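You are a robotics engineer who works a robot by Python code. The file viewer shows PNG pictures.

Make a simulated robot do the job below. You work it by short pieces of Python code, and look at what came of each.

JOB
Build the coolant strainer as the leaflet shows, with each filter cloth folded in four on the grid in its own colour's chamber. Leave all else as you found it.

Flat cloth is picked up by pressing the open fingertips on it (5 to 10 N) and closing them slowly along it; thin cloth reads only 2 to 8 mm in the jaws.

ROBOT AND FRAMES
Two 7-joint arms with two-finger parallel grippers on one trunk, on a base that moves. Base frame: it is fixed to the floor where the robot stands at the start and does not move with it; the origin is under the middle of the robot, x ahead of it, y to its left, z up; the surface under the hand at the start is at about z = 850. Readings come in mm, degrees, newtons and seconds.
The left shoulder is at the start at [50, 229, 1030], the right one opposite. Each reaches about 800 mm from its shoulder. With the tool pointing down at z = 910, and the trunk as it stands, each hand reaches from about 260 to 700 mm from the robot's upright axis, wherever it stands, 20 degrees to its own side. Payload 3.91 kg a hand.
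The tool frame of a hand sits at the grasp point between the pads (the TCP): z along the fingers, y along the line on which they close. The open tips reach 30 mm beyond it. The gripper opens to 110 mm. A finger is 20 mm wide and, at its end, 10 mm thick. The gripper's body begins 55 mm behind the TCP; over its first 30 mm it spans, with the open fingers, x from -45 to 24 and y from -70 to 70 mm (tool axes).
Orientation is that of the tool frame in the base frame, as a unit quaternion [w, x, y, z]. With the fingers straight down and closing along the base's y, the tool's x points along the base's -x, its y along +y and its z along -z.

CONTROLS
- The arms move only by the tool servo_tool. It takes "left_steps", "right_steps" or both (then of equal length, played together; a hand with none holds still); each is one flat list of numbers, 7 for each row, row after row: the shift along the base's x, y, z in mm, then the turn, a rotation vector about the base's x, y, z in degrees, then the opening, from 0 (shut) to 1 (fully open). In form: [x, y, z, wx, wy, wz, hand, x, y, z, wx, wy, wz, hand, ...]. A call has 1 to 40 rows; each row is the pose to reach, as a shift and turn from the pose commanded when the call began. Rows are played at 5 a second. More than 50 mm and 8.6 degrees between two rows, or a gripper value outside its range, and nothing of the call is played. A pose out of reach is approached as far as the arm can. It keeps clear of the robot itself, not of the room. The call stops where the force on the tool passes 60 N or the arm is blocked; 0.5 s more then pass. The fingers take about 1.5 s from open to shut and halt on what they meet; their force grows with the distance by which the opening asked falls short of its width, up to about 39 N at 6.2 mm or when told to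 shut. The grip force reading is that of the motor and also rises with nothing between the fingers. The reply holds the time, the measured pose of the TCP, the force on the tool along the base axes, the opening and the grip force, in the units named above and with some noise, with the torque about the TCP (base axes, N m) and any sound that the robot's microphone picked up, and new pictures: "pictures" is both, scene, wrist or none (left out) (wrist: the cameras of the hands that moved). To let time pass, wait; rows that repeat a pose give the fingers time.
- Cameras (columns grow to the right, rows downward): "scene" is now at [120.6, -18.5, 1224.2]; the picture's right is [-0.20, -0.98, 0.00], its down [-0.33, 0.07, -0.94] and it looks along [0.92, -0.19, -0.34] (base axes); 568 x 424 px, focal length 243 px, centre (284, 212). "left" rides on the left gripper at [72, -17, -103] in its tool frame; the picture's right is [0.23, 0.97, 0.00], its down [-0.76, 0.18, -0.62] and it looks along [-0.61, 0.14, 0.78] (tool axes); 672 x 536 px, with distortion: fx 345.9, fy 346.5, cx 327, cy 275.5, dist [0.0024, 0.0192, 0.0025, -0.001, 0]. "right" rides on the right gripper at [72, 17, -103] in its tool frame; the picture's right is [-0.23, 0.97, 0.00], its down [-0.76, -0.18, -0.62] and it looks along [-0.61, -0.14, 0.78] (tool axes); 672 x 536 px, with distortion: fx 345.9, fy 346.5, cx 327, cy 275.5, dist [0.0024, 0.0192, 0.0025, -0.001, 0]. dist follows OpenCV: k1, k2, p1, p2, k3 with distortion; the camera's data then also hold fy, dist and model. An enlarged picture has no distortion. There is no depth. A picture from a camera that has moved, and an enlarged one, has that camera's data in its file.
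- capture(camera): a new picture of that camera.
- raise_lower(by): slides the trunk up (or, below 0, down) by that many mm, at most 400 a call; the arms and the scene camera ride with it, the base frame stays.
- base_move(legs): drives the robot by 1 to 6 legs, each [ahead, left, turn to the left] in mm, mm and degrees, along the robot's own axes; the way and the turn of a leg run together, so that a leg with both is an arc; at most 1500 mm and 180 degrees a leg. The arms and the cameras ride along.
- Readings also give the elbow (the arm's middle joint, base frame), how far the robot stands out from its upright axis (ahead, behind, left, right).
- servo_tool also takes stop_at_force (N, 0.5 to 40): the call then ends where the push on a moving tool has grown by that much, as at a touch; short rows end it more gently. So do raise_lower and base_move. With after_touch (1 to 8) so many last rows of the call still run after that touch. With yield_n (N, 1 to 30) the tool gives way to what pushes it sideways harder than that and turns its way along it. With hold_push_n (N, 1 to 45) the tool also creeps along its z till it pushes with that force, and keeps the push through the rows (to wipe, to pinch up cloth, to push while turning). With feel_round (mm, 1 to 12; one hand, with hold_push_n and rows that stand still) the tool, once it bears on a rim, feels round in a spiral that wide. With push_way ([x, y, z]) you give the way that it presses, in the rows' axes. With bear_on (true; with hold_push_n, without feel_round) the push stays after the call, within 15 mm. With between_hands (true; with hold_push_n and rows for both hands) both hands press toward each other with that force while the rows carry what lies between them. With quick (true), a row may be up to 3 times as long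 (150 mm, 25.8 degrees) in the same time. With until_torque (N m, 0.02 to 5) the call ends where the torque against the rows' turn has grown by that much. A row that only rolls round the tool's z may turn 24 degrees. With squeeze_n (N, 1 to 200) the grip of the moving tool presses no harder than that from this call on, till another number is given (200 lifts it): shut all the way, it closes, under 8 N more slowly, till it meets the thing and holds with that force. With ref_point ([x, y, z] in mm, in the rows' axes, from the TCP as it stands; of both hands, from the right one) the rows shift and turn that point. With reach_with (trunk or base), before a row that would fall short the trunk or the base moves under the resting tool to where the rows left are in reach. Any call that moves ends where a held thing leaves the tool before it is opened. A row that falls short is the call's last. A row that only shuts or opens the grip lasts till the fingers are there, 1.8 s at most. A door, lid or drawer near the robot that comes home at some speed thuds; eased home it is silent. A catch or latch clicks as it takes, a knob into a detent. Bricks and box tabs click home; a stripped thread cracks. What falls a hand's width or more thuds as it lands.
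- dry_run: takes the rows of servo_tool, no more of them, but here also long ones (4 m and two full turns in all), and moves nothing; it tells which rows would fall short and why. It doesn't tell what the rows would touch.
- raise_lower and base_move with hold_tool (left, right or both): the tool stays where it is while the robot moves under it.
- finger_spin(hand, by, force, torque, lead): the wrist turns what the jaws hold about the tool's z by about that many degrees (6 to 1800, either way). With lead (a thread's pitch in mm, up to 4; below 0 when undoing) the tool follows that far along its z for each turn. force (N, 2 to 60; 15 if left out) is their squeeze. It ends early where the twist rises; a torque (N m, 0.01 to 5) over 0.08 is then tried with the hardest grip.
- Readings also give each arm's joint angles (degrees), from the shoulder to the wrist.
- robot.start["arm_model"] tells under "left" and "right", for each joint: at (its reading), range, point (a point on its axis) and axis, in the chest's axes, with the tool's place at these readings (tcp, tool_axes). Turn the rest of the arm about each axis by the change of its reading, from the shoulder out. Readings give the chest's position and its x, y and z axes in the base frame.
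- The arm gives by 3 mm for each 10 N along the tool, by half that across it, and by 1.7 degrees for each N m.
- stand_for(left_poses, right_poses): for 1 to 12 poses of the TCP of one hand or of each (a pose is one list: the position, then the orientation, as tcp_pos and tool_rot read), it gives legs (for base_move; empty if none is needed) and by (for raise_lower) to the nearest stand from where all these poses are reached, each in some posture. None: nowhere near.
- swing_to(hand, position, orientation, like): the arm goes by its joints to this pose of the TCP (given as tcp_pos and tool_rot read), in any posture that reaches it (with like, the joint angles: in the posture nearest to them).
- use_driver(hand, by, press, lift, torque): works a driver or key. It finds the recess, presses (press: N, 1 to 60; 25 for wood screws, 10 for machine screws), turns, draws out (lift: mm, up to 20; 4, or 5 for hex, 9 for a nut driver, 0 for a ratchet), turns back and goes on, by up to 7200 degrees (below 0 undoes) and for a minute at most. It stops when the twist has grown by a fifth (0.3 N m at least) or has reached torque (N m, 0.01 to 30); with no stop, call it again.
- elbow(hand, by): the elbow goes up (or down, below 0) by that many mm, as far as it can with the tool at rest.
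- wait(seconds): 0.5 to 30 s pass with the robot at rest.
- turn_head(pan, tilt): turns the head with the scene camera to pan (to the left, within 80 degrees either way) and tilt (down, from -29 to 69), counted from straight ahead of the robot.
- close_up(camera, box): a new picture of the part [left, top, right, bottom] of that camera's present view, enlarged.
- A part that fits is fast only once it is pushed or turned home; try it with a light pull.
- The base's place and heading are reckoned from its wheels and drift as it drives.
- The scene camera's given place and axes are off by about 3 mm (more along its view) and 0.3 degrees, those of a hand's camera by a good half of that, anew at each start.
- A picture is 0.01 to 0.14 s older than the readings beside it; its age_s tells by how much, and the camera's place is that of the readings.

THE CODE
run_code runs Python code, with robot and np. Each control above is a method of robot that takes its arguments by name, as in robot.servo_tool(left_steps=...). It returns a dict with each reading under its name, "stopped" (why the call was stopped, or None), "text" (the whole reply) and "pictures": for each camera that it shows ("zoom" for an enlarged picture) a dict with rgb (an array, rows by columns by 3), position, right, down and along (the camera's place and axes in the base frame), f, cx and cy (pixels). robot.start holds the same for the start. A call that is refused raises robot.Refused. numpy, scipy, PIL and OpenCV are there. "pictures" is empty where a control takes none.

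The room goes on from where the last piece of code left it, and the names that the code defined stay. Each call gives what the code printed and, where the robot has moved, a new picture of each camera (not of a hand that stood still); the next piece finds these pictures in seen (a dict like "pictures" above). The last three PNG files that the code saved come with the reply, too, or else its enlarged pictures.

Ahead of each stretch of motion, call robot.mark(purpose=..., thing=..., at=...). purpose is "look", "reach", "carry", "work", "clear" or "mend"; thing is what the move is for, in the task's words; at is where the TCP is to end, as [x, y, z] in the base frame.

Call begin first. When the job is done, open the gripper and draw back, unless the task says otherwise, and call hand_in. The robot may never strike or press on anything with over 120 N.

Request:
begin()

```text
The code runs in /workdir/runs/start0.
time: 0.0
left_tcp_pos: [283.5, 352.8, 1026.7]
left_tool_rot: [0.0, 0.001, 1.0, 0.0]
left_force: [-0.5, -0.4, 0.2]
left_moment: [0.03, -0.01, -0.02]
left_finger_gap: 110.0
left_grip_force: 0.1
left_joint angles: [11.4, 108.3, 18.9, 123.6, -57.1, 103.7, -141.1]
left_elbow: [48.1, 521.8, 1135.1]
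right_tcp_pos: [449.9, -374.8, 969.8]
right_tool_rot: [0.0, 0.0, 1.0, 0.0]
right_force: [-0.2, -0.5, -0.4]
right_moment: [0.04, -0.01, 0.02]
right_finger_gap: 110.1
right_grip_force: 0.0
right_joint angles: [87.3, 63.0, -62.5, 94.0, 90.6, -115.2, 30.9]
right_elbow: [206.5, -498.0, 1033.5]
trunk travel left (down, up): [-250.0, 253.0]
robot x, y, heading: [-3.3, -0.6, 0.0]
stands out: [497.0, 295.0, 593.0, 564.0]
chest position: [-1.0, -1.0, 1030.8]
chest axes: [[1.0, 0.0, 0.0], [0.0, 1.0, 0.0], [0.0, 0.0, 1.0]]
head pan, tilt: [-11.5, 19.9]
at 0 s; pictures: scene, right, left
```

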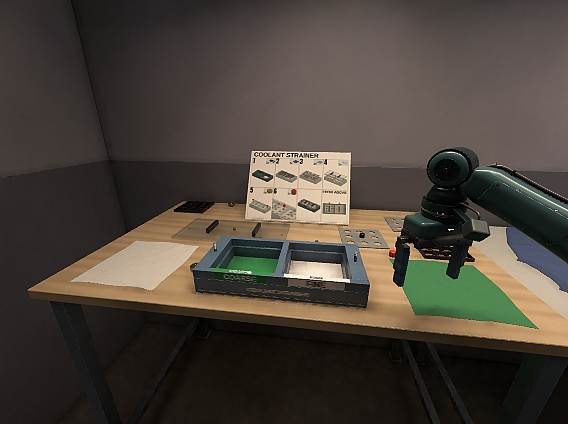

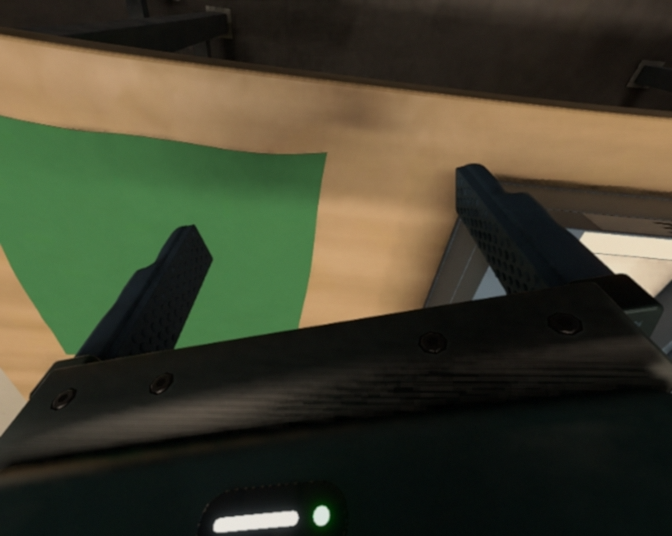

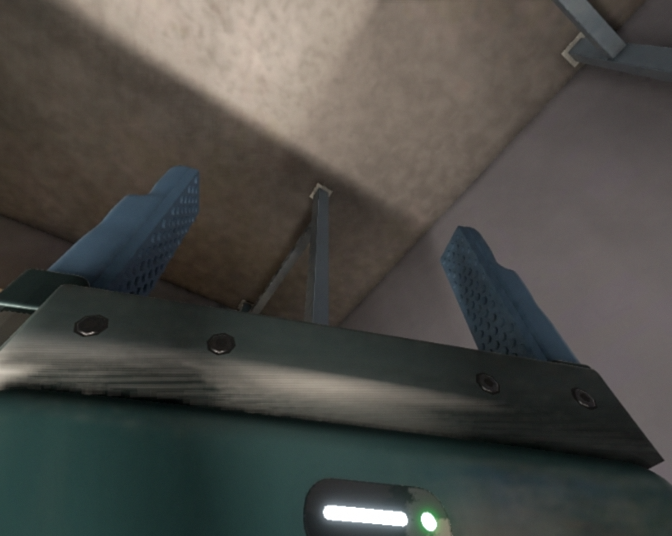

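```python
from PIL import Image
import cv2
def save(p,name,scale=1):
    im=Image.fromarray(np.asarray(p['rgb']).astype(np.uint8))
    if scale!=1: im=im.resize((int(im.width*scale),int(im.height*scale)),Image.LANCZOS)
    im.save(name)
r=robot.close_up(camera='scene',box=[240,145,356,230])
z=r['pictures']['zoom']; print(z['rgb'].shape, {k:v for k,v in z.items() if k!='rgb'})
save(z,'leaf.png',2)
r=robot.close_up(camera='scene',box=[160,190,400,320])
save(r['pictures']['zoom'],'a.png',2)
print(robot.start.keys())
print(robot.start['arm_model'])
```

```text
(424, 568, 3) {'position': array([ 120.6,  -18.5, 1224.2]), 'right': array([-0.1993, -0.9799,  0.    ]), 'down': array([-0.3331,  0.0677, -0.9404]), 'along': array([ 0.9216, -0.1874, -0.3399]), 'f': 1188.7, 'cx': 215.4, 'cy': 332.0, 'age_s': 0.024}
dict_keys(['stopped', 'text', 'time', 'left_tcp_pos', 'left_tool_rot', 'left_force', 'left_moment', 'left_finger_gap', 'left_grip_force', 'left_joint angles', 'left_elbow', 'right_tcp_pos', 'right_tool_rot', 'right_force', 'right_moment', 'right_finger_gap', 'right_grip_force', 'right_joint angles', 'right_elbow', 'trunk travel left (down, up)', 'robot x, y, heading', 'stands out', 'chest position', 'chest axes', 'head pan, tilt', 'pictures', 'arm_model'])
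{'left': {'at': [11.44, 108.34, 18.9, 123.56, -57.13, 103.72, -141.13], 'range': [[-66.0, 170.0], [-23.0, 147.0], [-147.0, 147.0], [2.0, 144.0], [-164.0, 164.0], [-115.0, 115.0], [-172.0, 172.0]], 'point': [[50.0, 164.6, 0.0], [50.0, 229.0, 0.0], [44.2, 317.3, 28.7], [48.0, 521.2, 105.4], [129.1, 477.4, 138.7], [283.4, 353.0, 187.1], [283.4, 353.0, 132.1]], 'axis': [[0.0, -1.0, 0.0], [0.9801, 0.0, 0.1984], [0.0624, -0.9492, -0.3084], [0.4957, 0.2977, -0.8159], [-0.7564, 0.6097, -0.2371], [0.6275, 0.7786, 0.0001], [0.0, -0.0001, 1.0]], 'slides': [False, False, False, False, False, False, False], 'tcp': [283.4, 353.0, -2.9], 'tool_axes': [[-1.0, 0.0, 0.0], [0.0, 1.0, 0.0001], [0.0, 0.0001, -1.0]]}, 'right': {'at': [87.34, 62.97, -62.49, 94.02, 90.56, -115.16, 30.89], 'range': [[-66.0, 170.0], [-23.0, 147.0], [-147.0, 147.0], [2.0, 144.0], [-164.0, 164.0], [-115.0, 115.0], [-172.0, 172.0]], 'point': [[50.0, -164.6, 0.0], [50.0, -229.0, 0.0], [92.2, -311.8, -2.0], [206.9, -497.1, 1.9], [291.7, -469.7, 42.9], [450.2, -375.0, 129.7], [450.2, -374.9, 74.7]], 'axis': [[0.0, -1.0, 0.0], [-0.0465, 0.0, -0.9989], [0.4539, -0.8908, -0.0211], [-0.3698, -0.2099, 0.9051], [0.7769, 0.4645, 0.4252], [0.5132, -0.8583, -0.0001], [-0.0001, 0.0, -1.0]], 'slides': [False, False, False, False, False, False, False], 'tcp': [450.2, -374.9, -60.3], 'tool_axes': [[-1.0, 0.0003, 0.0001], [0.0003, 1.0, 0.0], [-0.0001, 0.0, -1.0]]}}
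at 0 s; pictures: leaf.png, a.png
```

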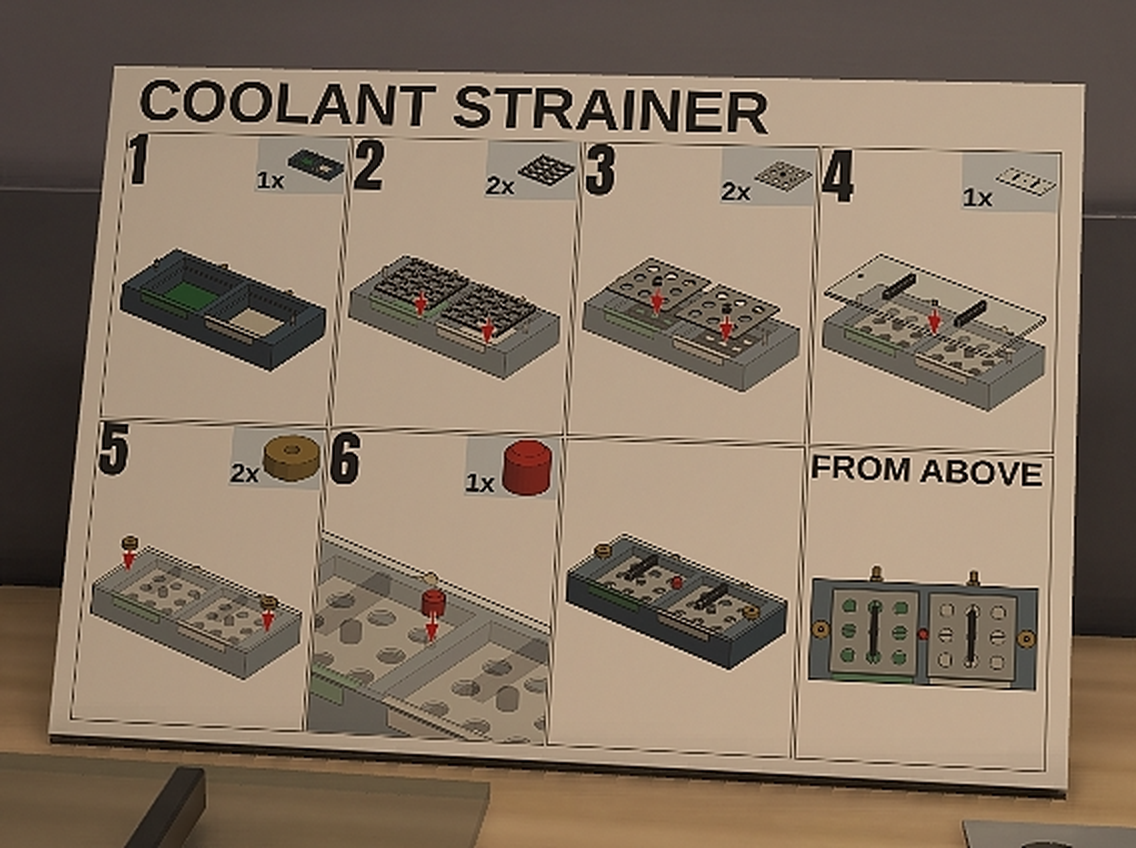

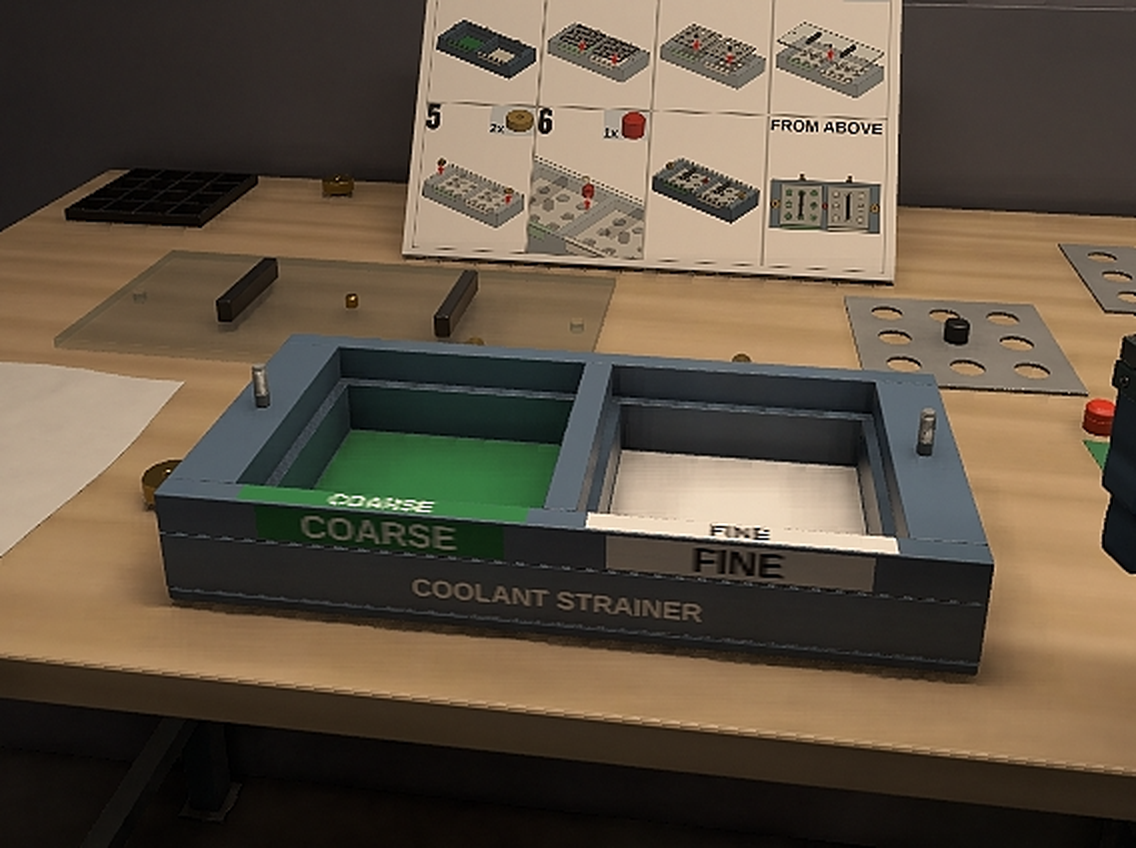

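```python
def zoom(box,name,cam='scene',scale=2):
    r=robot.close_up(camera=cam,box=box)
    z=r['pictures']['zoom']; save(z,name,scale); return z
zoom([250,155,302,194],'l1.png')
zoom([298,155,350,194],'l2.png')
zoom([244,186,296,225],'l3.png')
```

```text
at 0 s; pictures: l1.png, l2.png, l3.png
```

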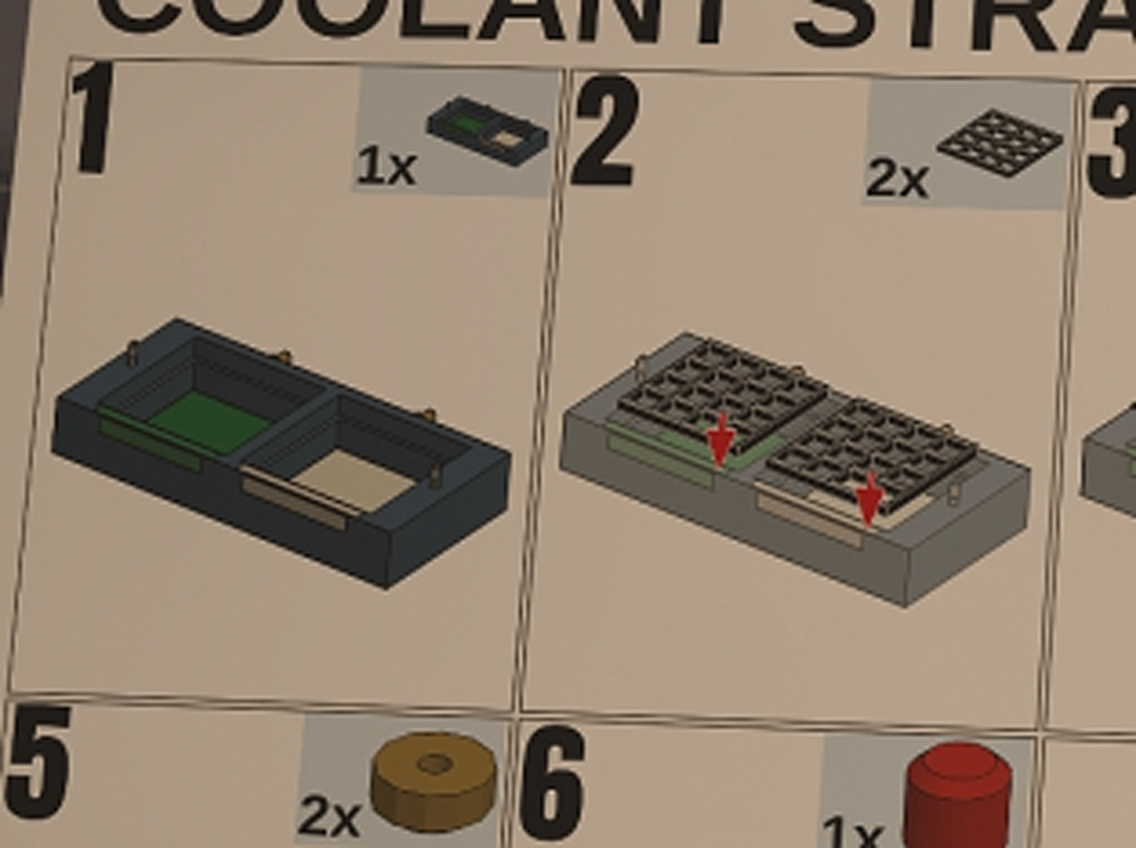

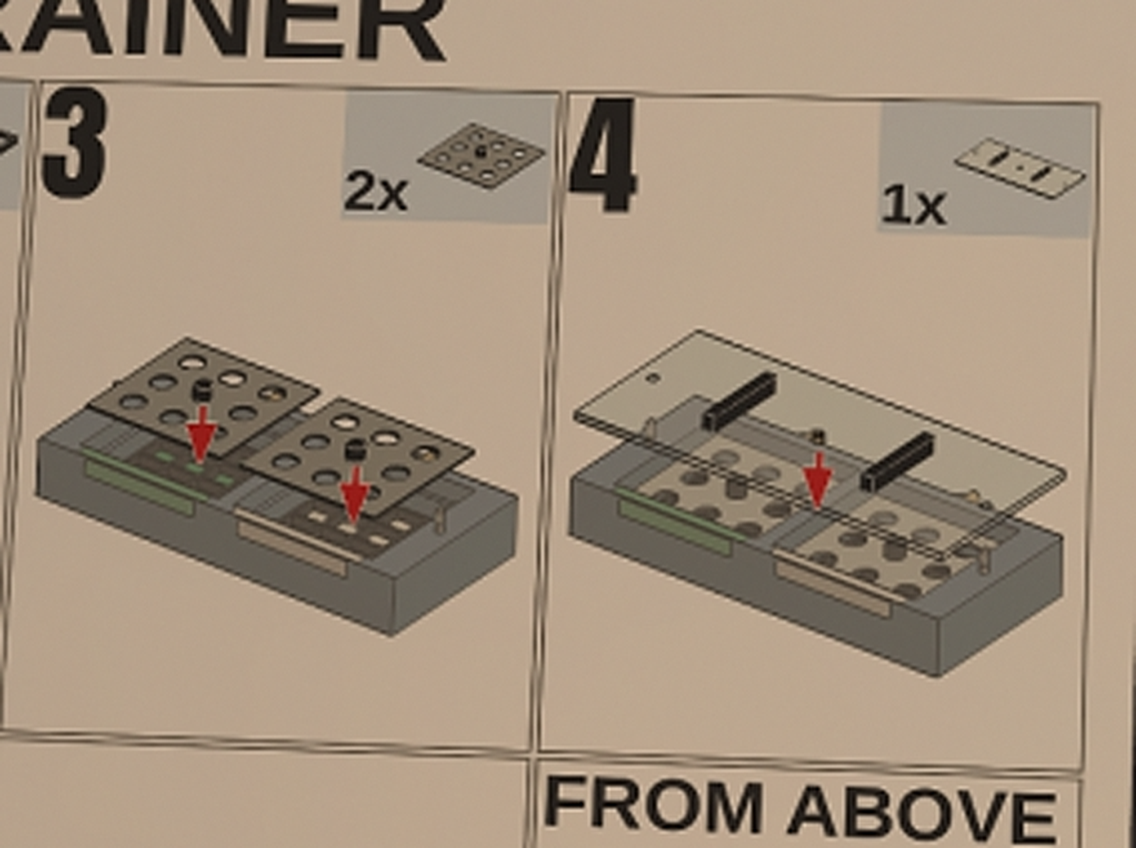

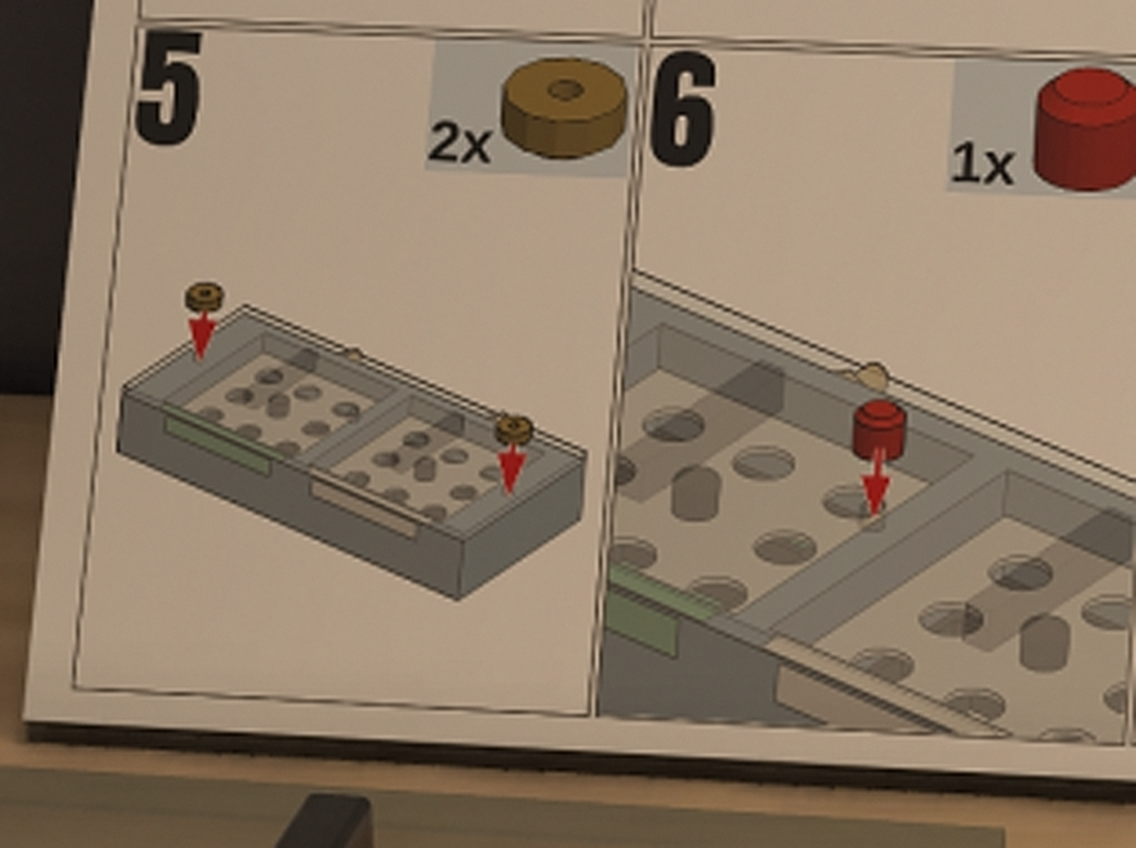

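```python
zoom([296,186,348,225],'l4.png')
zoom([330,190,568,350],'r.png')
zoom([20,180,280,330],'l.png')
```

```text
at 0 s; pictures: l4.png, r.png, l.png
```

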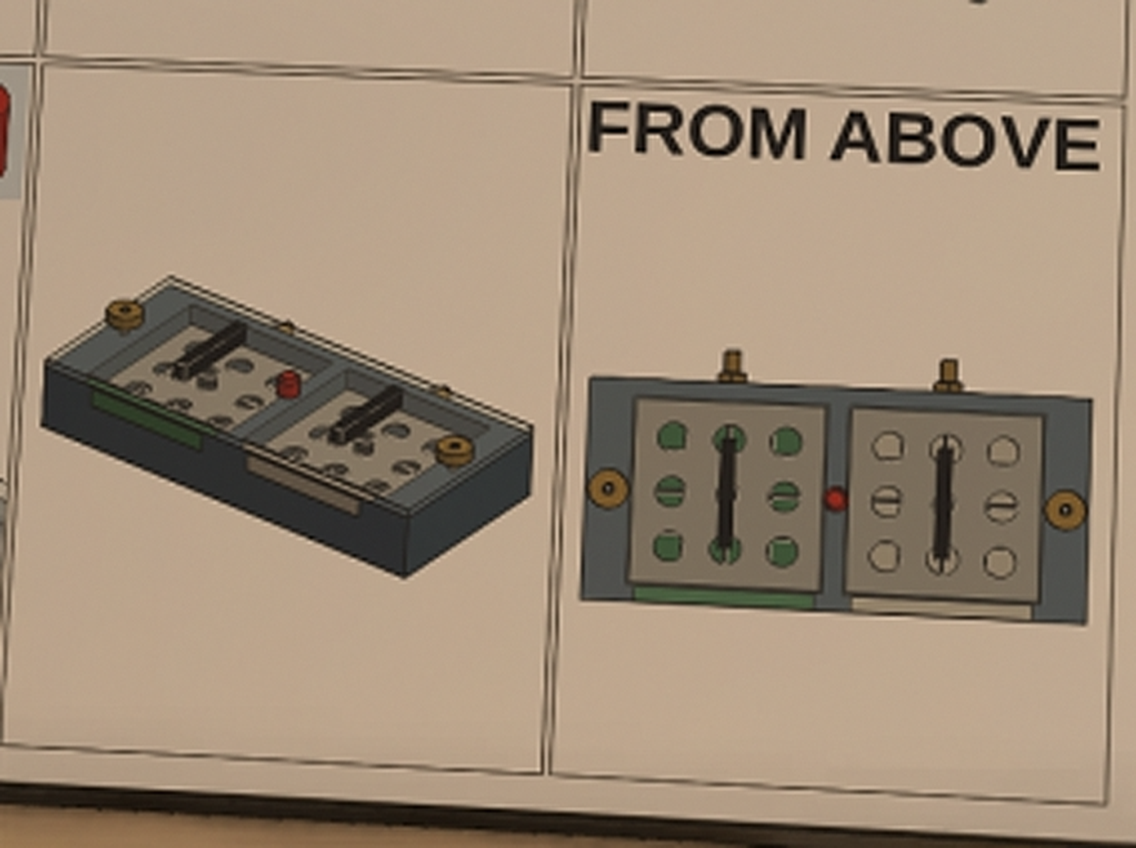

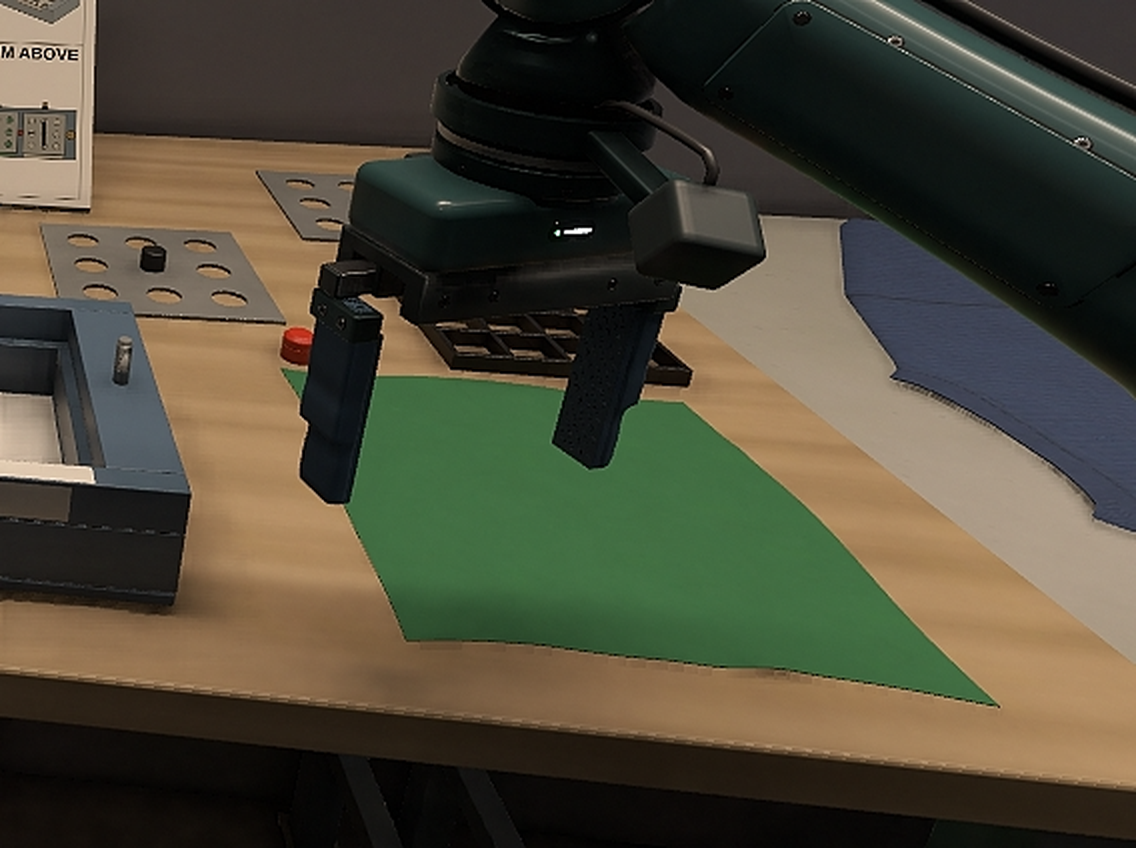

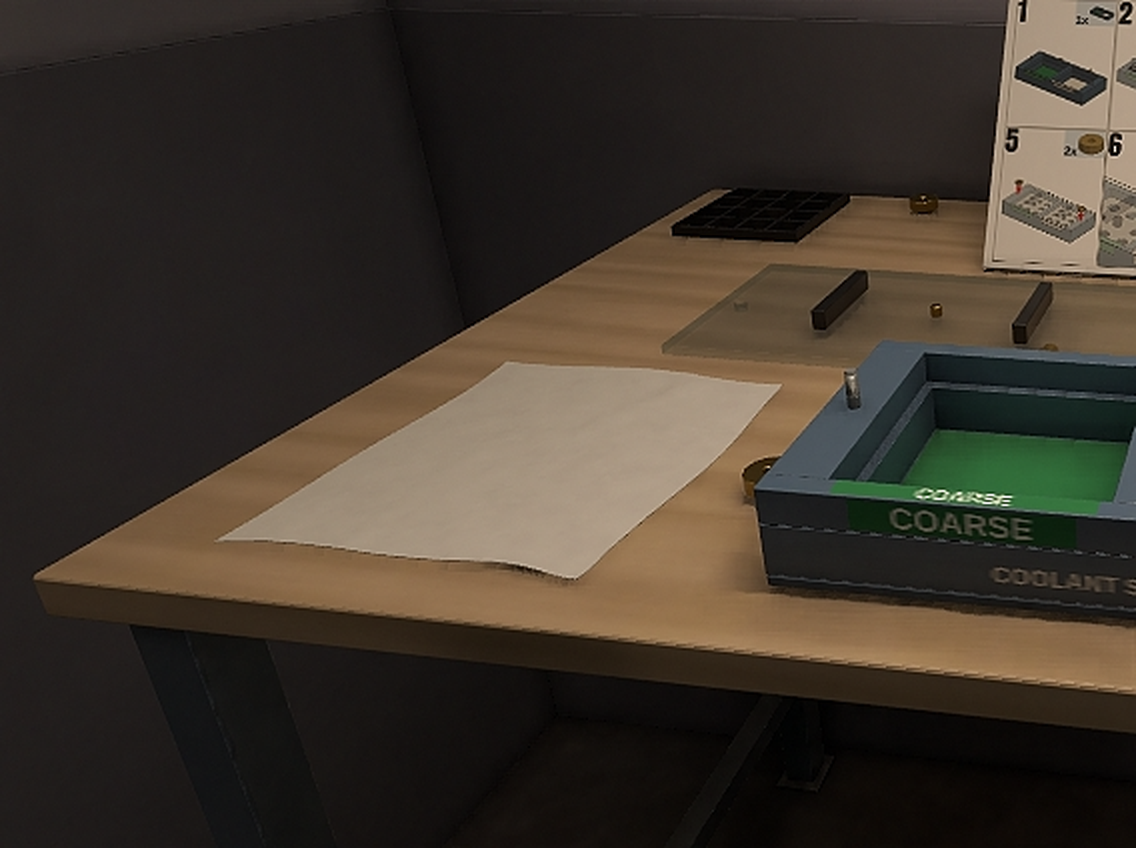

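```python
from scipy.spatial.transform import Rotation as Rot
def ray(p,u,v):
    if 'dist' in p and p.get('dist') is not None:
        K=np.array([[p['f'],0,p['cx']],[0,p.get('fy',p['f']),p['cy']],[0,0,1]])
        x,y=cv2.undistortPoints(np.array([[[u,v]]],float),K,np.array(p['dist'],float))[0,0]
    else:
        x=(u-p['cx'])/p['f']; y=(v-p['cy'])/p['f']
    d=np.array(p['along'])+x*np.array(p['right'])+y*np.array(p['down'])
    return np.array(p['position'],float),d/np.linalg.norm(d)
def onz(p,u,v,z):
    o,d=ray(p,u,v); return o+d*(z-o[2])/d[2]
def proj(p,P):
    P=np.asarray(P,float); q=P-np.array(p['position'])
    zc=q@np.array(p['along']); x=q@np.array(p['right'])/zc; y=q@np.array(p['down'])/zc
    if p.get('dist') is not None:
        k1,k2,p1,p2,k3=p['dist']; r2=x*x+y*y; s=1+k1*r2+k2*r2*r2+k3*r2**3
        x,y=x*s+2*p1*x*y+p2*(r2+2*x*x), y*s+p1*(r2+2*y*y)+2*p2*x*y
    u=p['cx']+p['f']*x; v=p['cy']+p.get('fy',p['f'])*y
    u=np.where(zc>1,u,-1e4)
    return np.stack([u,v],-1)
def tiles(cam,box,nx,ny):
    l,t,r,b=box; out=[]
    w=(r-l)/nx; h=(b-t)/ny
    for i in range(nx):
        for j in range(ny):
            bx=[max(0,int(l+i*w-3)),max(0,int(t+j*h-3)),min(568 if cam=='scene' else 672,int(l+(i+1)*w+3)),min(424 if cam=='scene' else 536,int(t+(j+1)*h+3))]
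            out.append(robot.close_up(camera=cam,box=bx)['pictures']['zoom'])
    return out
def topview(pics,xr,yr,z,s=1.0,name=None,grid=50,gain=1.0):
    # image: up=+x, left=+y
    H=int((xr[1]-xr[0])*s); W=int((yr[1]-yr[0])*s)
    X=xr[1]-(np.arange(H)+.5)/s; Y=yr[1]-(np.arange(W)+.5)/s
    P=np.stack([np.repeat(X[:,None],W,1),np.repeat(Y[None],H,0),np.full((H,W),z)],-1)
    out=np.zeros((H,W,3),np.uint8); best=np.zeros((H,W))
    for p in pics:
        uv=proj(p,P).astype(np.float32); h,w=p['rgb'].shape[:2]
        m=np.minimum(np.minimum(uv[...,0],w-1-uv[...,0]),np.minimum(uv[...,1],h-1-uv[...,1]))
        im=cv2.remap(np.ascontiguousarray(p['rgb']).astype(np.uint8),uv[...,0],uv[...,1],cv2.INTER_CUBIC)
        k=m>best; out[k]=im[k]; best[k]=m[k]
    out=np.clip(out.astype(float)*gain,0,255).astype(np.uint8)
    raw=out.copy()
    if grid:
        ov=out.copy()
        for x in range(int(np.ceil(xr[0]/grid))*grid,int(xr[1])+1,grid):
            v=int((xr[1]-x)*s); cv2.line(ov,(0,v),(W,v),(0,255,255),1)
        for y in range(int(np.ceil(yr[0]/grid))*grid,int(yr[1])+1,grid):
            u=int((yr[1]-y)*s); cv2.line(ov,(u,0),(u,H),(0,255,255),1)
        out=cv2.addWeighted(ov,.25,out,.75,0)
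        for x in range(int(np.ceil(xr[0]/grid))*grid,int(xr[1])+1,grid):
            v=int((xr[1]-x)*s); cv2.putText(out,str(x),(2,v-2),0,.4,(255,255,0),1)
        for y in range(int(np.ceil(yr[0]/grid))*grid,int(yr[1])+1,grid):
            u=int((yr[1]-y)*s); cv2.putText(out,str(y),(u+2,12),0,.35,(255,255,0),1)
    if name: Image.fromarray(out).save(name)
    return raw
T0=tiles('scene',[20,190,568,360],6,2)
topview(T0,(350,1150),(-900,600),850,1.0,'top.png',gain=1.3);
```

```text
at 0 s; pictures: top.png
```

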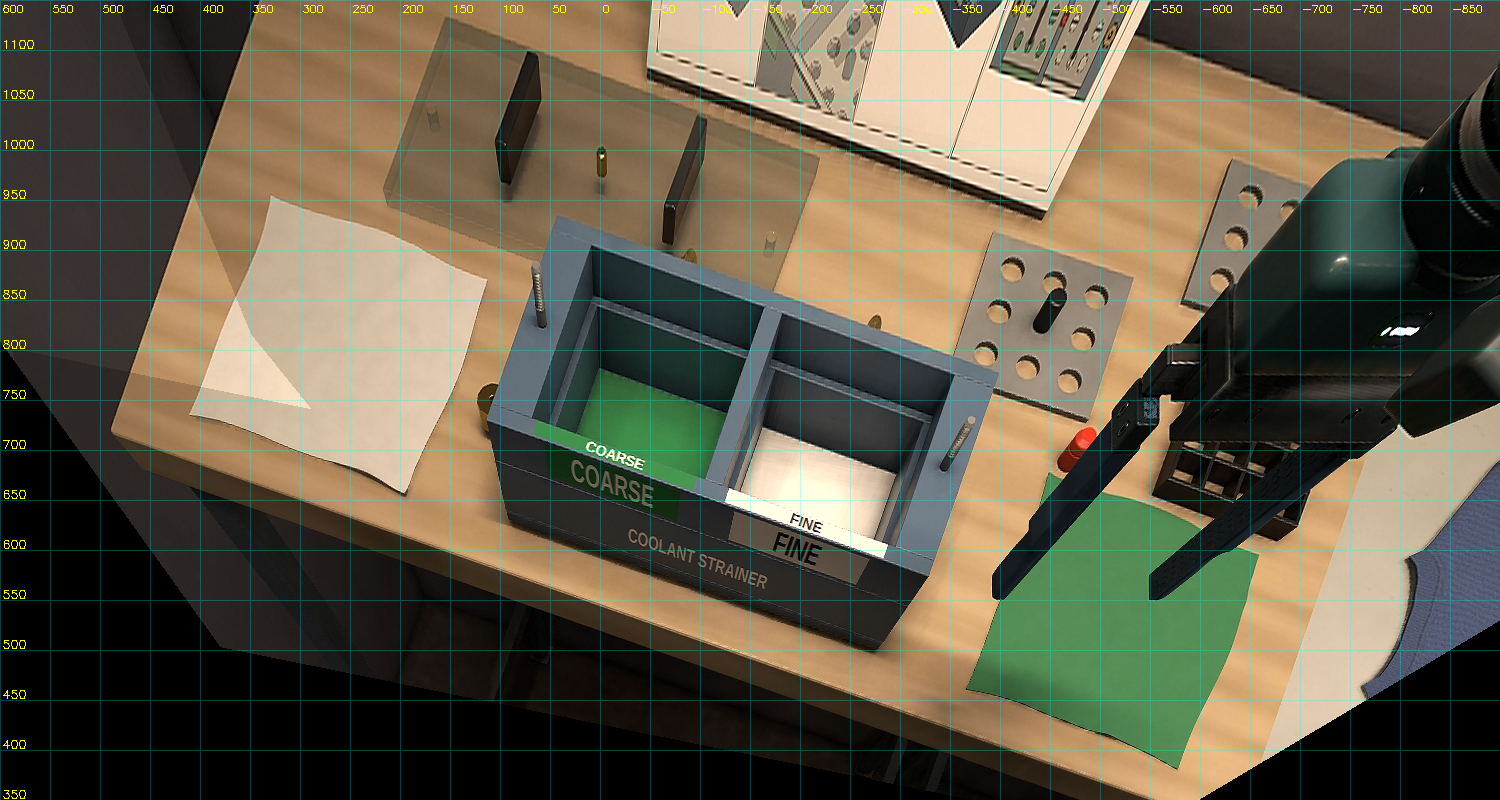

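```python
topview(T0,(700,1600),(-900,600),850,.8,'top.png',gain=1.3);
robot.mark(purpose='look',thing='parts on the right of the table',at=[450,-375,970])
r=robot.turn_head(pan=-55,tilt=30)
print(r['text'])
```

```text
time: 1.5
left_tcp_pos: [283.5, 352.8, 1026.7]
left_tool_rot: [0.0, 0.001, 1.0, 0.0]
left_force: [-0.4, -0.7, 0.1]
left_moment: [0.04, -0.02, 0.03]
left_finger_gap: 110.0
left_grip_force: 0.1
left_joint angles: [11.4, 108.3, 18.9, 123.6, -57.1, 103.7, -141.1]
left_elbow: [48.1, 521.8, 1135.1]
right_tcp_pos: [449.8, -374.9, 969.8]
right_tool_rot: [0.0, 0.0, 1.0, 0.0]
right_force: [0.3, 0.5, 0.1]
right_moment: [0.03, 0.03, 0.0]
right_finger_gap: 110.1
right_grip_force: 0.1
right_joint angles: [87.3, 63.0, -62.5, 94.0, 90.6, -115.2, 30.9]
right_elbow: [206.5, -498.0, 1033.5]
trunk travel left (down, up): [-250.0, 253.0]
robot x, y, heading: [-3.3, -0.6, 0.0]
stands out: [497.0, 295.0, 593.0, 564.0]
chest position: [-1.0, -1.0, 1030.8]
chest axes: [[1.0, 0.0, 0.0], [0.0, 1.0, 0.0], [0.0, 0.0, 1.0]]
head pan, tilt: [-55.0, 30.1]
at 2 s; pictures: scene, top.png
```

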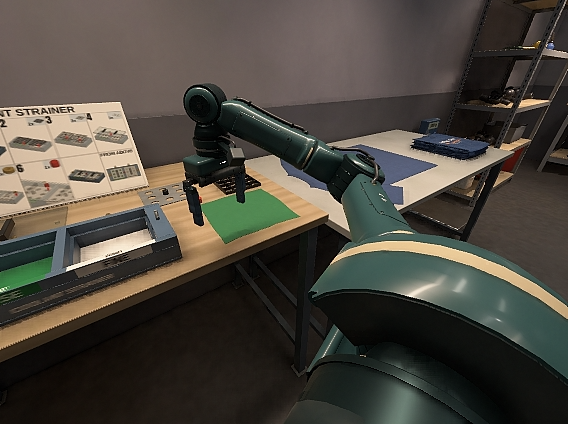

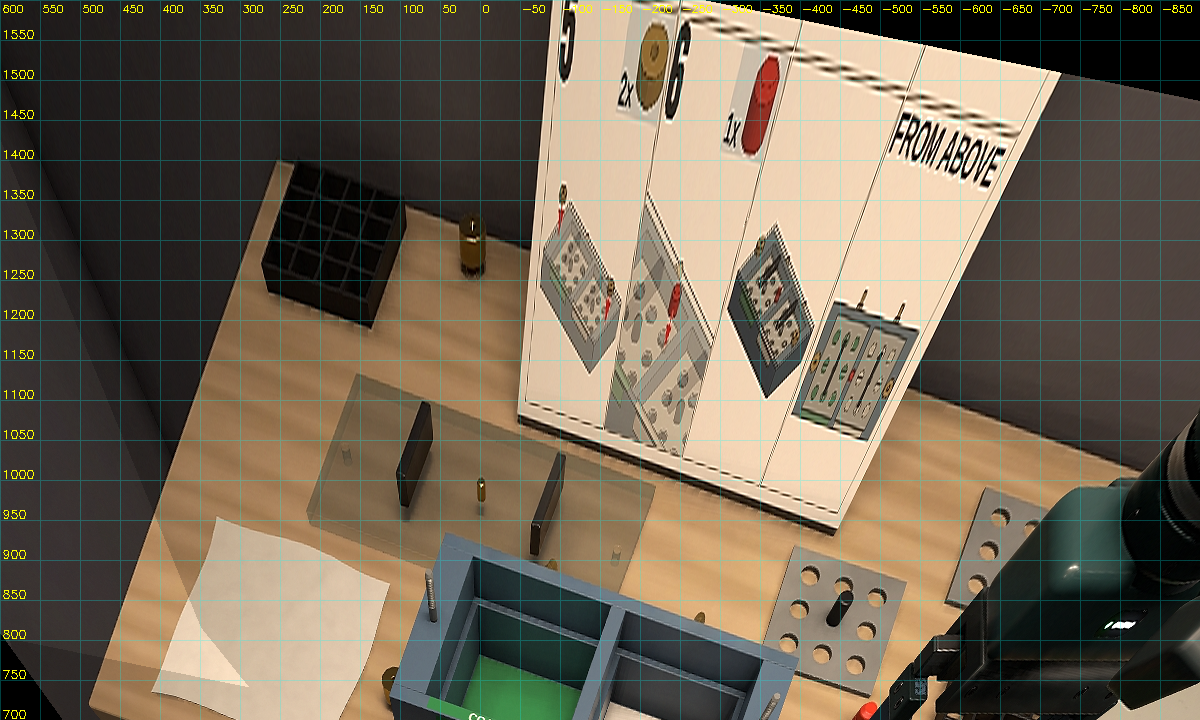

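```python
T1=tiles('scene',[100,150,340,270],3,2)
S1=seen['scene']
robot.mark(purpose='look',thing='room at the left end of the table',at=[450,-375,970])
r=robot.turn_head(pan=20,tilt=40)
S2=r['pictures']['scene']
topview(T1,(200,1100),(-1000,-200),850,1.2,'top.png',gain=1.3);
topview([S2,S1],(-400,1900),(-1400,1600),0,.4,'floor.png',grid=200,gain=2);
```

```text
at 3 s; pictures: scene, top.png, floor.png
```

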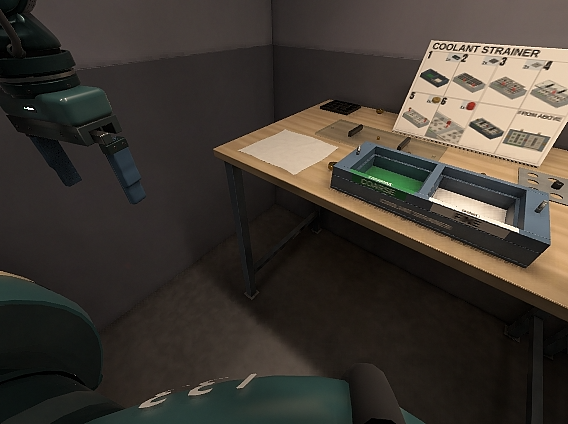

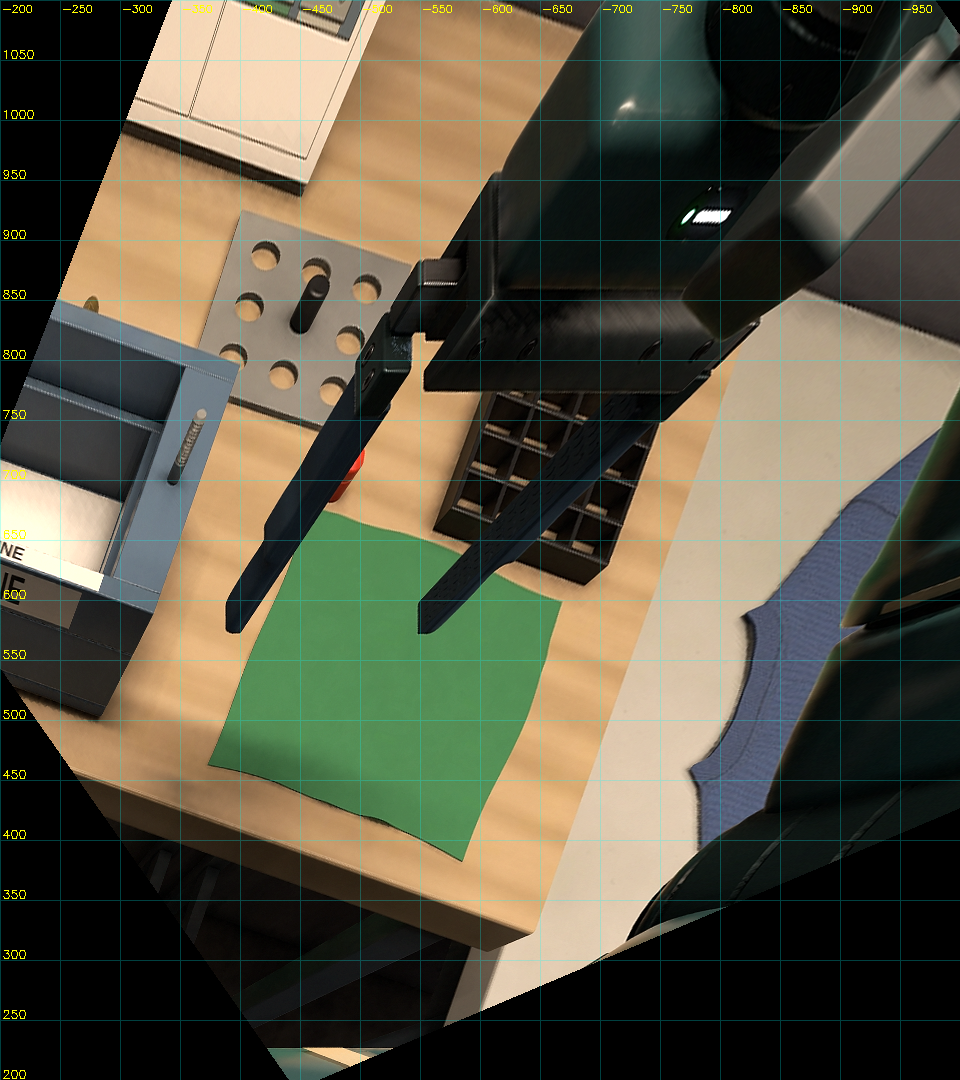

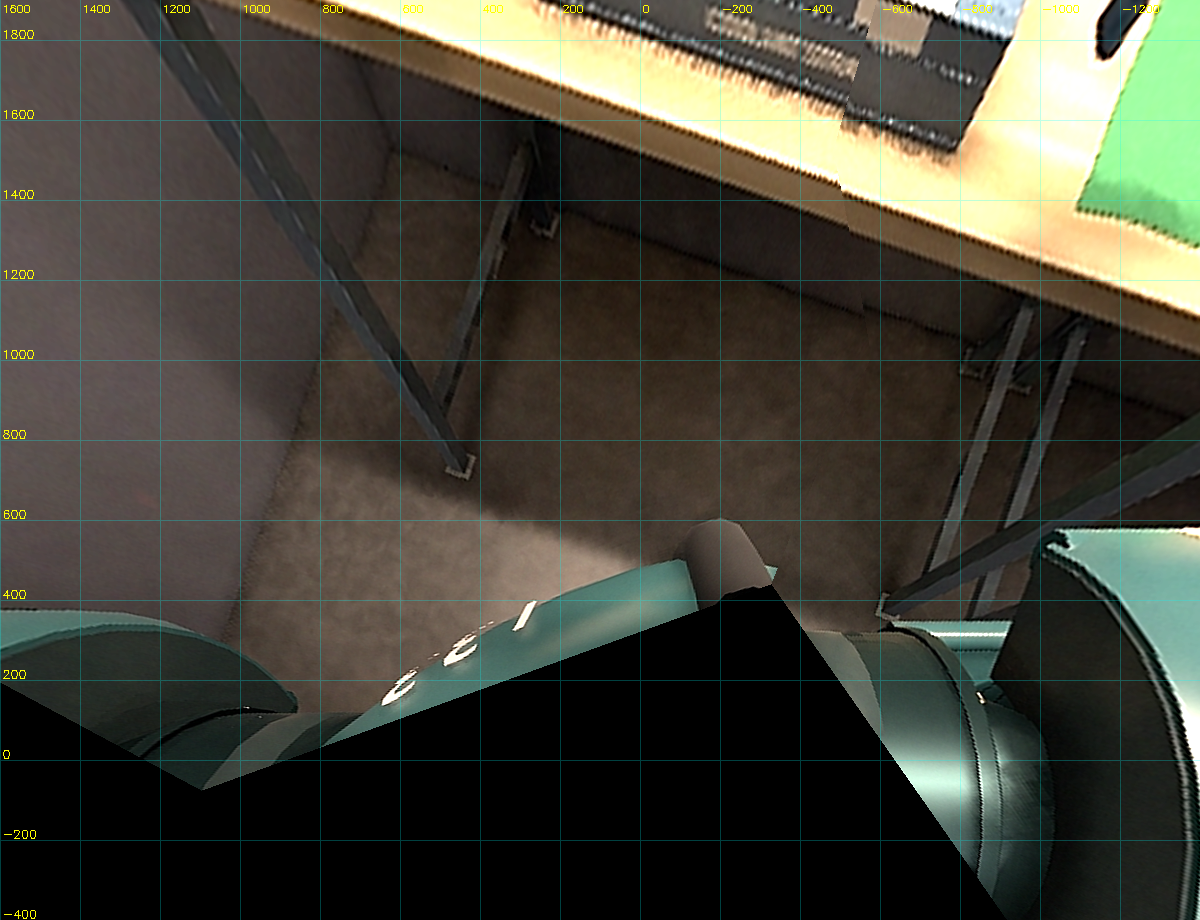

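```python
TH=np.radians(-19.2)
EU=np.array([np.cos(TH),np.sin(TH),0]); EW=np.array([-np.sin(TH),np.cos(TH),0]); EZ=np.array([0,0,1.])
def B(u,w,z): return u*EU+w*EW+z*EZ
def Tb(p): p=np.asarray(p,float); return np.array([p@EU,p@EW,p[2]])
def q2R(q): return Rot.from_quat([q[1],q[2],q[3],q[0]])
def R2q(R): x,y,z,w=R.as_quat(); return [w,x,y,z]
R0=q2R([0,0,1,0])
def ori(yaw=0,lean=0,leandir=None):
    # yaw in table frame (deg), lean: fingertips tip toward direction leandir (table deg; default yaw)
    R=Rot.from_euler('z',np.degrees(TH)+yaw,degrees=True)*R0
    if lean:
        a=TH+np.radians(yaw if leandir is None else leandir)
        ax=np.array([np.sin(a),-np.cos(a),0])
        R=Rot.from_rotvec(ax*np.radians(lean))*R
    return R
print(ori(0,30).as_matrix()[:,2])
for nm,P in [('nut',B(1197,427,878)),('grid',B(1148,588,882))]:
  for lean in (0,20,40):
    r=robot.stand_for(left_poses=[list(P)+R2q(ori(0,lean))])
    print(nm,lean,r.get('text'))
T2=tiles('scene',[200,90,568,280],4,2)
```

```text
[ 0.47218819 -0.16443332 -0.8660254 ]
nut 0 legs: None
by: None
nut 20 legs: None
by: None
nut 40 legs: [[375.0, 150.0, 0.0], [0.0, 0.0, -90.0]]
by: 0.0
grid 0 legs: None
by: None
grid 20 legs: None
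by: None
grid 40 legs: [[375.0, 150.0, 0.0], [0.0, 0.0, -60.0]]
by: 0.0
at 3 s; pictures: scene, 043_zoom.png, 044_zoom.png, 045_zoom.png
```

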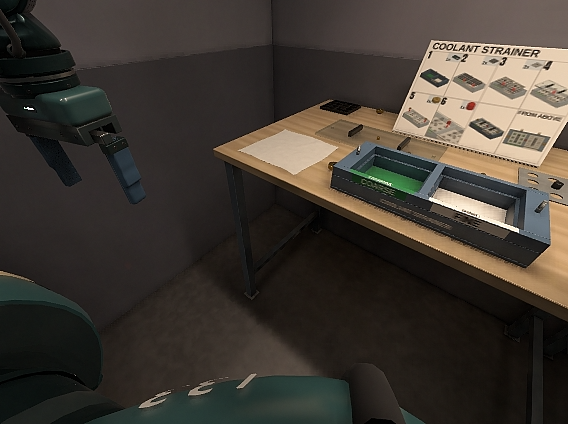

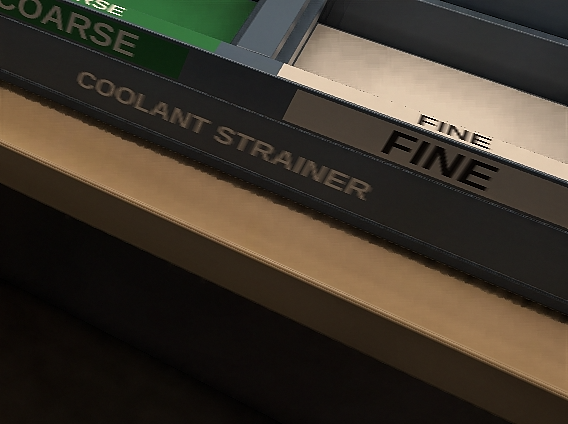

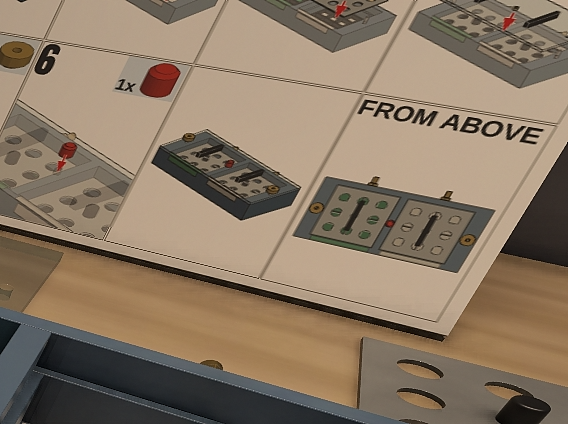

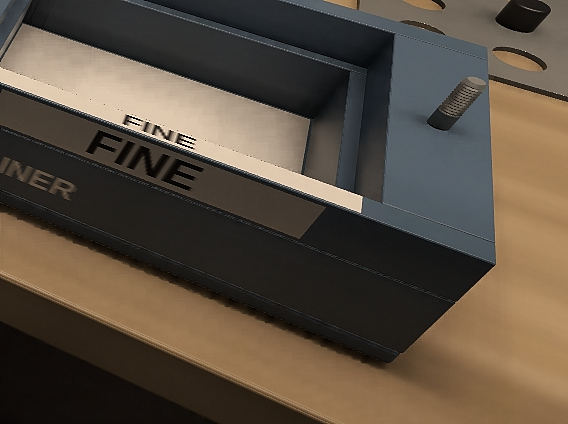

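```python
for U in (700,800,900,950,1000,1050,1100):
  for W in (100,430):
    r=robot.stand_for(left_poses=[list(B(U,W,880))+R2q(ori(0,0))])
    lg=r['legs']
    print(U,W,lg,r['by'], None if not lg else Tb([lg[0][0]-3,lg[0][1],0]).round())
for P in ([-1000,0,880],[-1200,0,880],[0,-1300,880]):
    r=robot.stand_for(left_poses=[P+R2q(ori(0,0))]); print(P,r['legs'],r['by'])
```

```text
700 100 [[225.0, -150.0, 0.0]] 0.0 [259. -69.   0.]
700 430 [[300.0, 0.0, 0.0]] 0.0 [280.  98.   0.]
800 100 [[300.0, -75.0, 0.0], [0.0, 0.0, -15.0]] 0.0 [305.  27.   0.]
800 430 [[300.0, -75.0, 0.0], [0.0, 0.0, -15.0]] 0.0 [305.  27.   0.]
900 100 [[300.0, -150.0, 0.0], [0.0, 0.0, -30.0]] 0.0 [330. -44.   0.]
900 430 [[375.0, 0.0, 0.0], [0.0, 0.0, -30.0]] 0.0 [351. 122.   0.]
950 100 [[300.0, -225.0, 0.0], [0.0, 0.0, -30.0]] 0.0 [ 354. -115.    0.]
950 430 [[375.0, 150.0, 0.0], [0.0, 0.0, -60.0]] 0.0 [302. 264.   0.]
1000 100 [[300.0, 0.0, 0.0], [0.0, 0.0, -90.0]] 0.0 [280.  98.   0.]
1000 430 [[375.0, 150.0, 0.0], [0.0, 0.0, -60.0]] 0.0 [302. 264.   0.]
1050 100 [[300.0, -75.0, 0.0], [0.0, 0.0, -90.0]] -100.0 [305.  27.   0.]
1050 430 [[375.0, 150.0, 0.0], [0.0, 0.0, -90.0]] 0.0 [302. 264.   0.]
1100 100 [[300.0, -75.0, 0.0], [0.0, 0.0, -90.0]] -100.0 [305.  27.   0.]
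1100 430 [[375.0, 150.0, 0.0], [0.0, 0.0, -90.0]] 0.0 [302. 264.   0.]
[-1000, 0, 880] [[-525.0, -150.0, 0.0], [0.0, 0.0, 15.0]] 0.0
[-1200, 0, 880] [[-525.0, -150.0, 0.0], [0.0, 0.0, 60.0]] 0.0
[0, -1300, 880] [[-300.0, -1125.0, 0.0]] 0.0
at 3 s; pictures: scene
```

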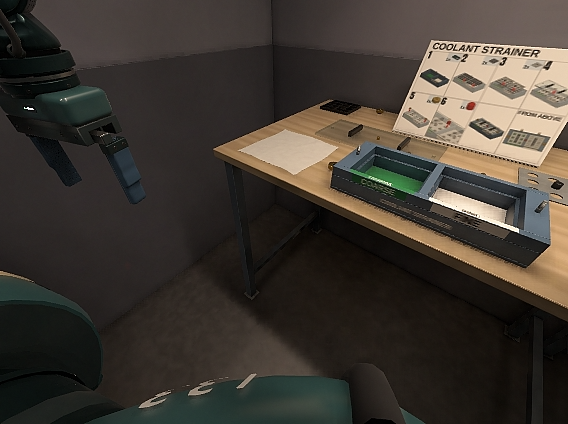

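```python
import time
res=set(); t0=time.time()
for hand in ('left','right'):
 for U in (960,1020,1080,1130,1160):
  for W in (-300,-100,100,300,450,600):
    if time.time()-t0>100: break
    r=robot.stand_for(**{hand+'_poses':[list(B(U,W,880))+R2q(ori(0,0))]})
    lg=r['legs']
    if lg:
        h=sum(l[2] for l in lg)+19.2
        p=Tb([lg[0][0]-3,lg[0][1],0]).round()
        res.add((round(h),p[0],p[1],r['by']))
        print(hand,U,W,'->',round(h),p[:2],r['by'])
print(time.time()-t0)
```

```text
left 960 -300 -> -71 [ 284. -139.] 0.0
left 960 -100 -> -41 [ 284. -139.] 0.0
left 960 100 -> -41 [305.  27.] 0.0
left 960 300 -> -41 [305.  27.] 0.0
left 960 450 -> -41 [302. 264.] 0.0
left 960 600 -> -11 [348. 359.] 0.0
left 1020 -300 -> -71 [ 308. -210.] -100.0
left 1020 -100 -> -71 [ 284. -139.] 0.0
left 1020 100 -> -71 [280.  98.] 0.0
left 1020 300 -> -71 [302. 264.] 0.0
left 1020 450 -> -71 [302. 264.] 0.0
left 1020 600 -> -41 [302. 264.] 0.0
left 1080 -300 -> -71 [ 308. -210.] -100.0
left 1080 -100 -> -71 [ 284. -139.] 0.0
left 1080 100 -> -71 [305.  27.] -100.0
left 1080 300 -> -71 [302. 264.] 0.0
left 1080 450 -> -71 [302. 264.] 0.0
right 960 -300 -> 34 [ 308. -210.] 0.0
right 960 -100 -> 34 [305.  27.] 0.0
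right 960 100 -> 34 [302. 264.] 0.0
right 960 300 -> 49 [277. 335.] 0.0
right 960 450 -> 79 [302. 264.] 0.0
right 960 600 -> 79 [253. 406.] 0.0
right 1020 -300 -> 79 [ 308. -210.] 0.0
right 1020 -100 -> 79 [ 308. -210.] 0.0
right 1020 100 -> 79 [305.  27.] 0.0
right 1020 300 -> 79 [302. 264.] 0.0
right 1020 450 -> 79 [302. 264.] 0.0
right 1020 600 -> 79 [253. 406.] 0.0
right 1080 -300 -> 79 [ 308. -210.] 0.0
right 1080 -100 -> 79 [330. -44.] -100.0
right 1080 100 -> 79 [305.  27.] 0.0
right 1080 300 -> 79 [302. 264.] 0.0
right 1080 450 -> 79 [302. 264.] 0.0
34.27195954322815
at 3 s; pictures: scene
```

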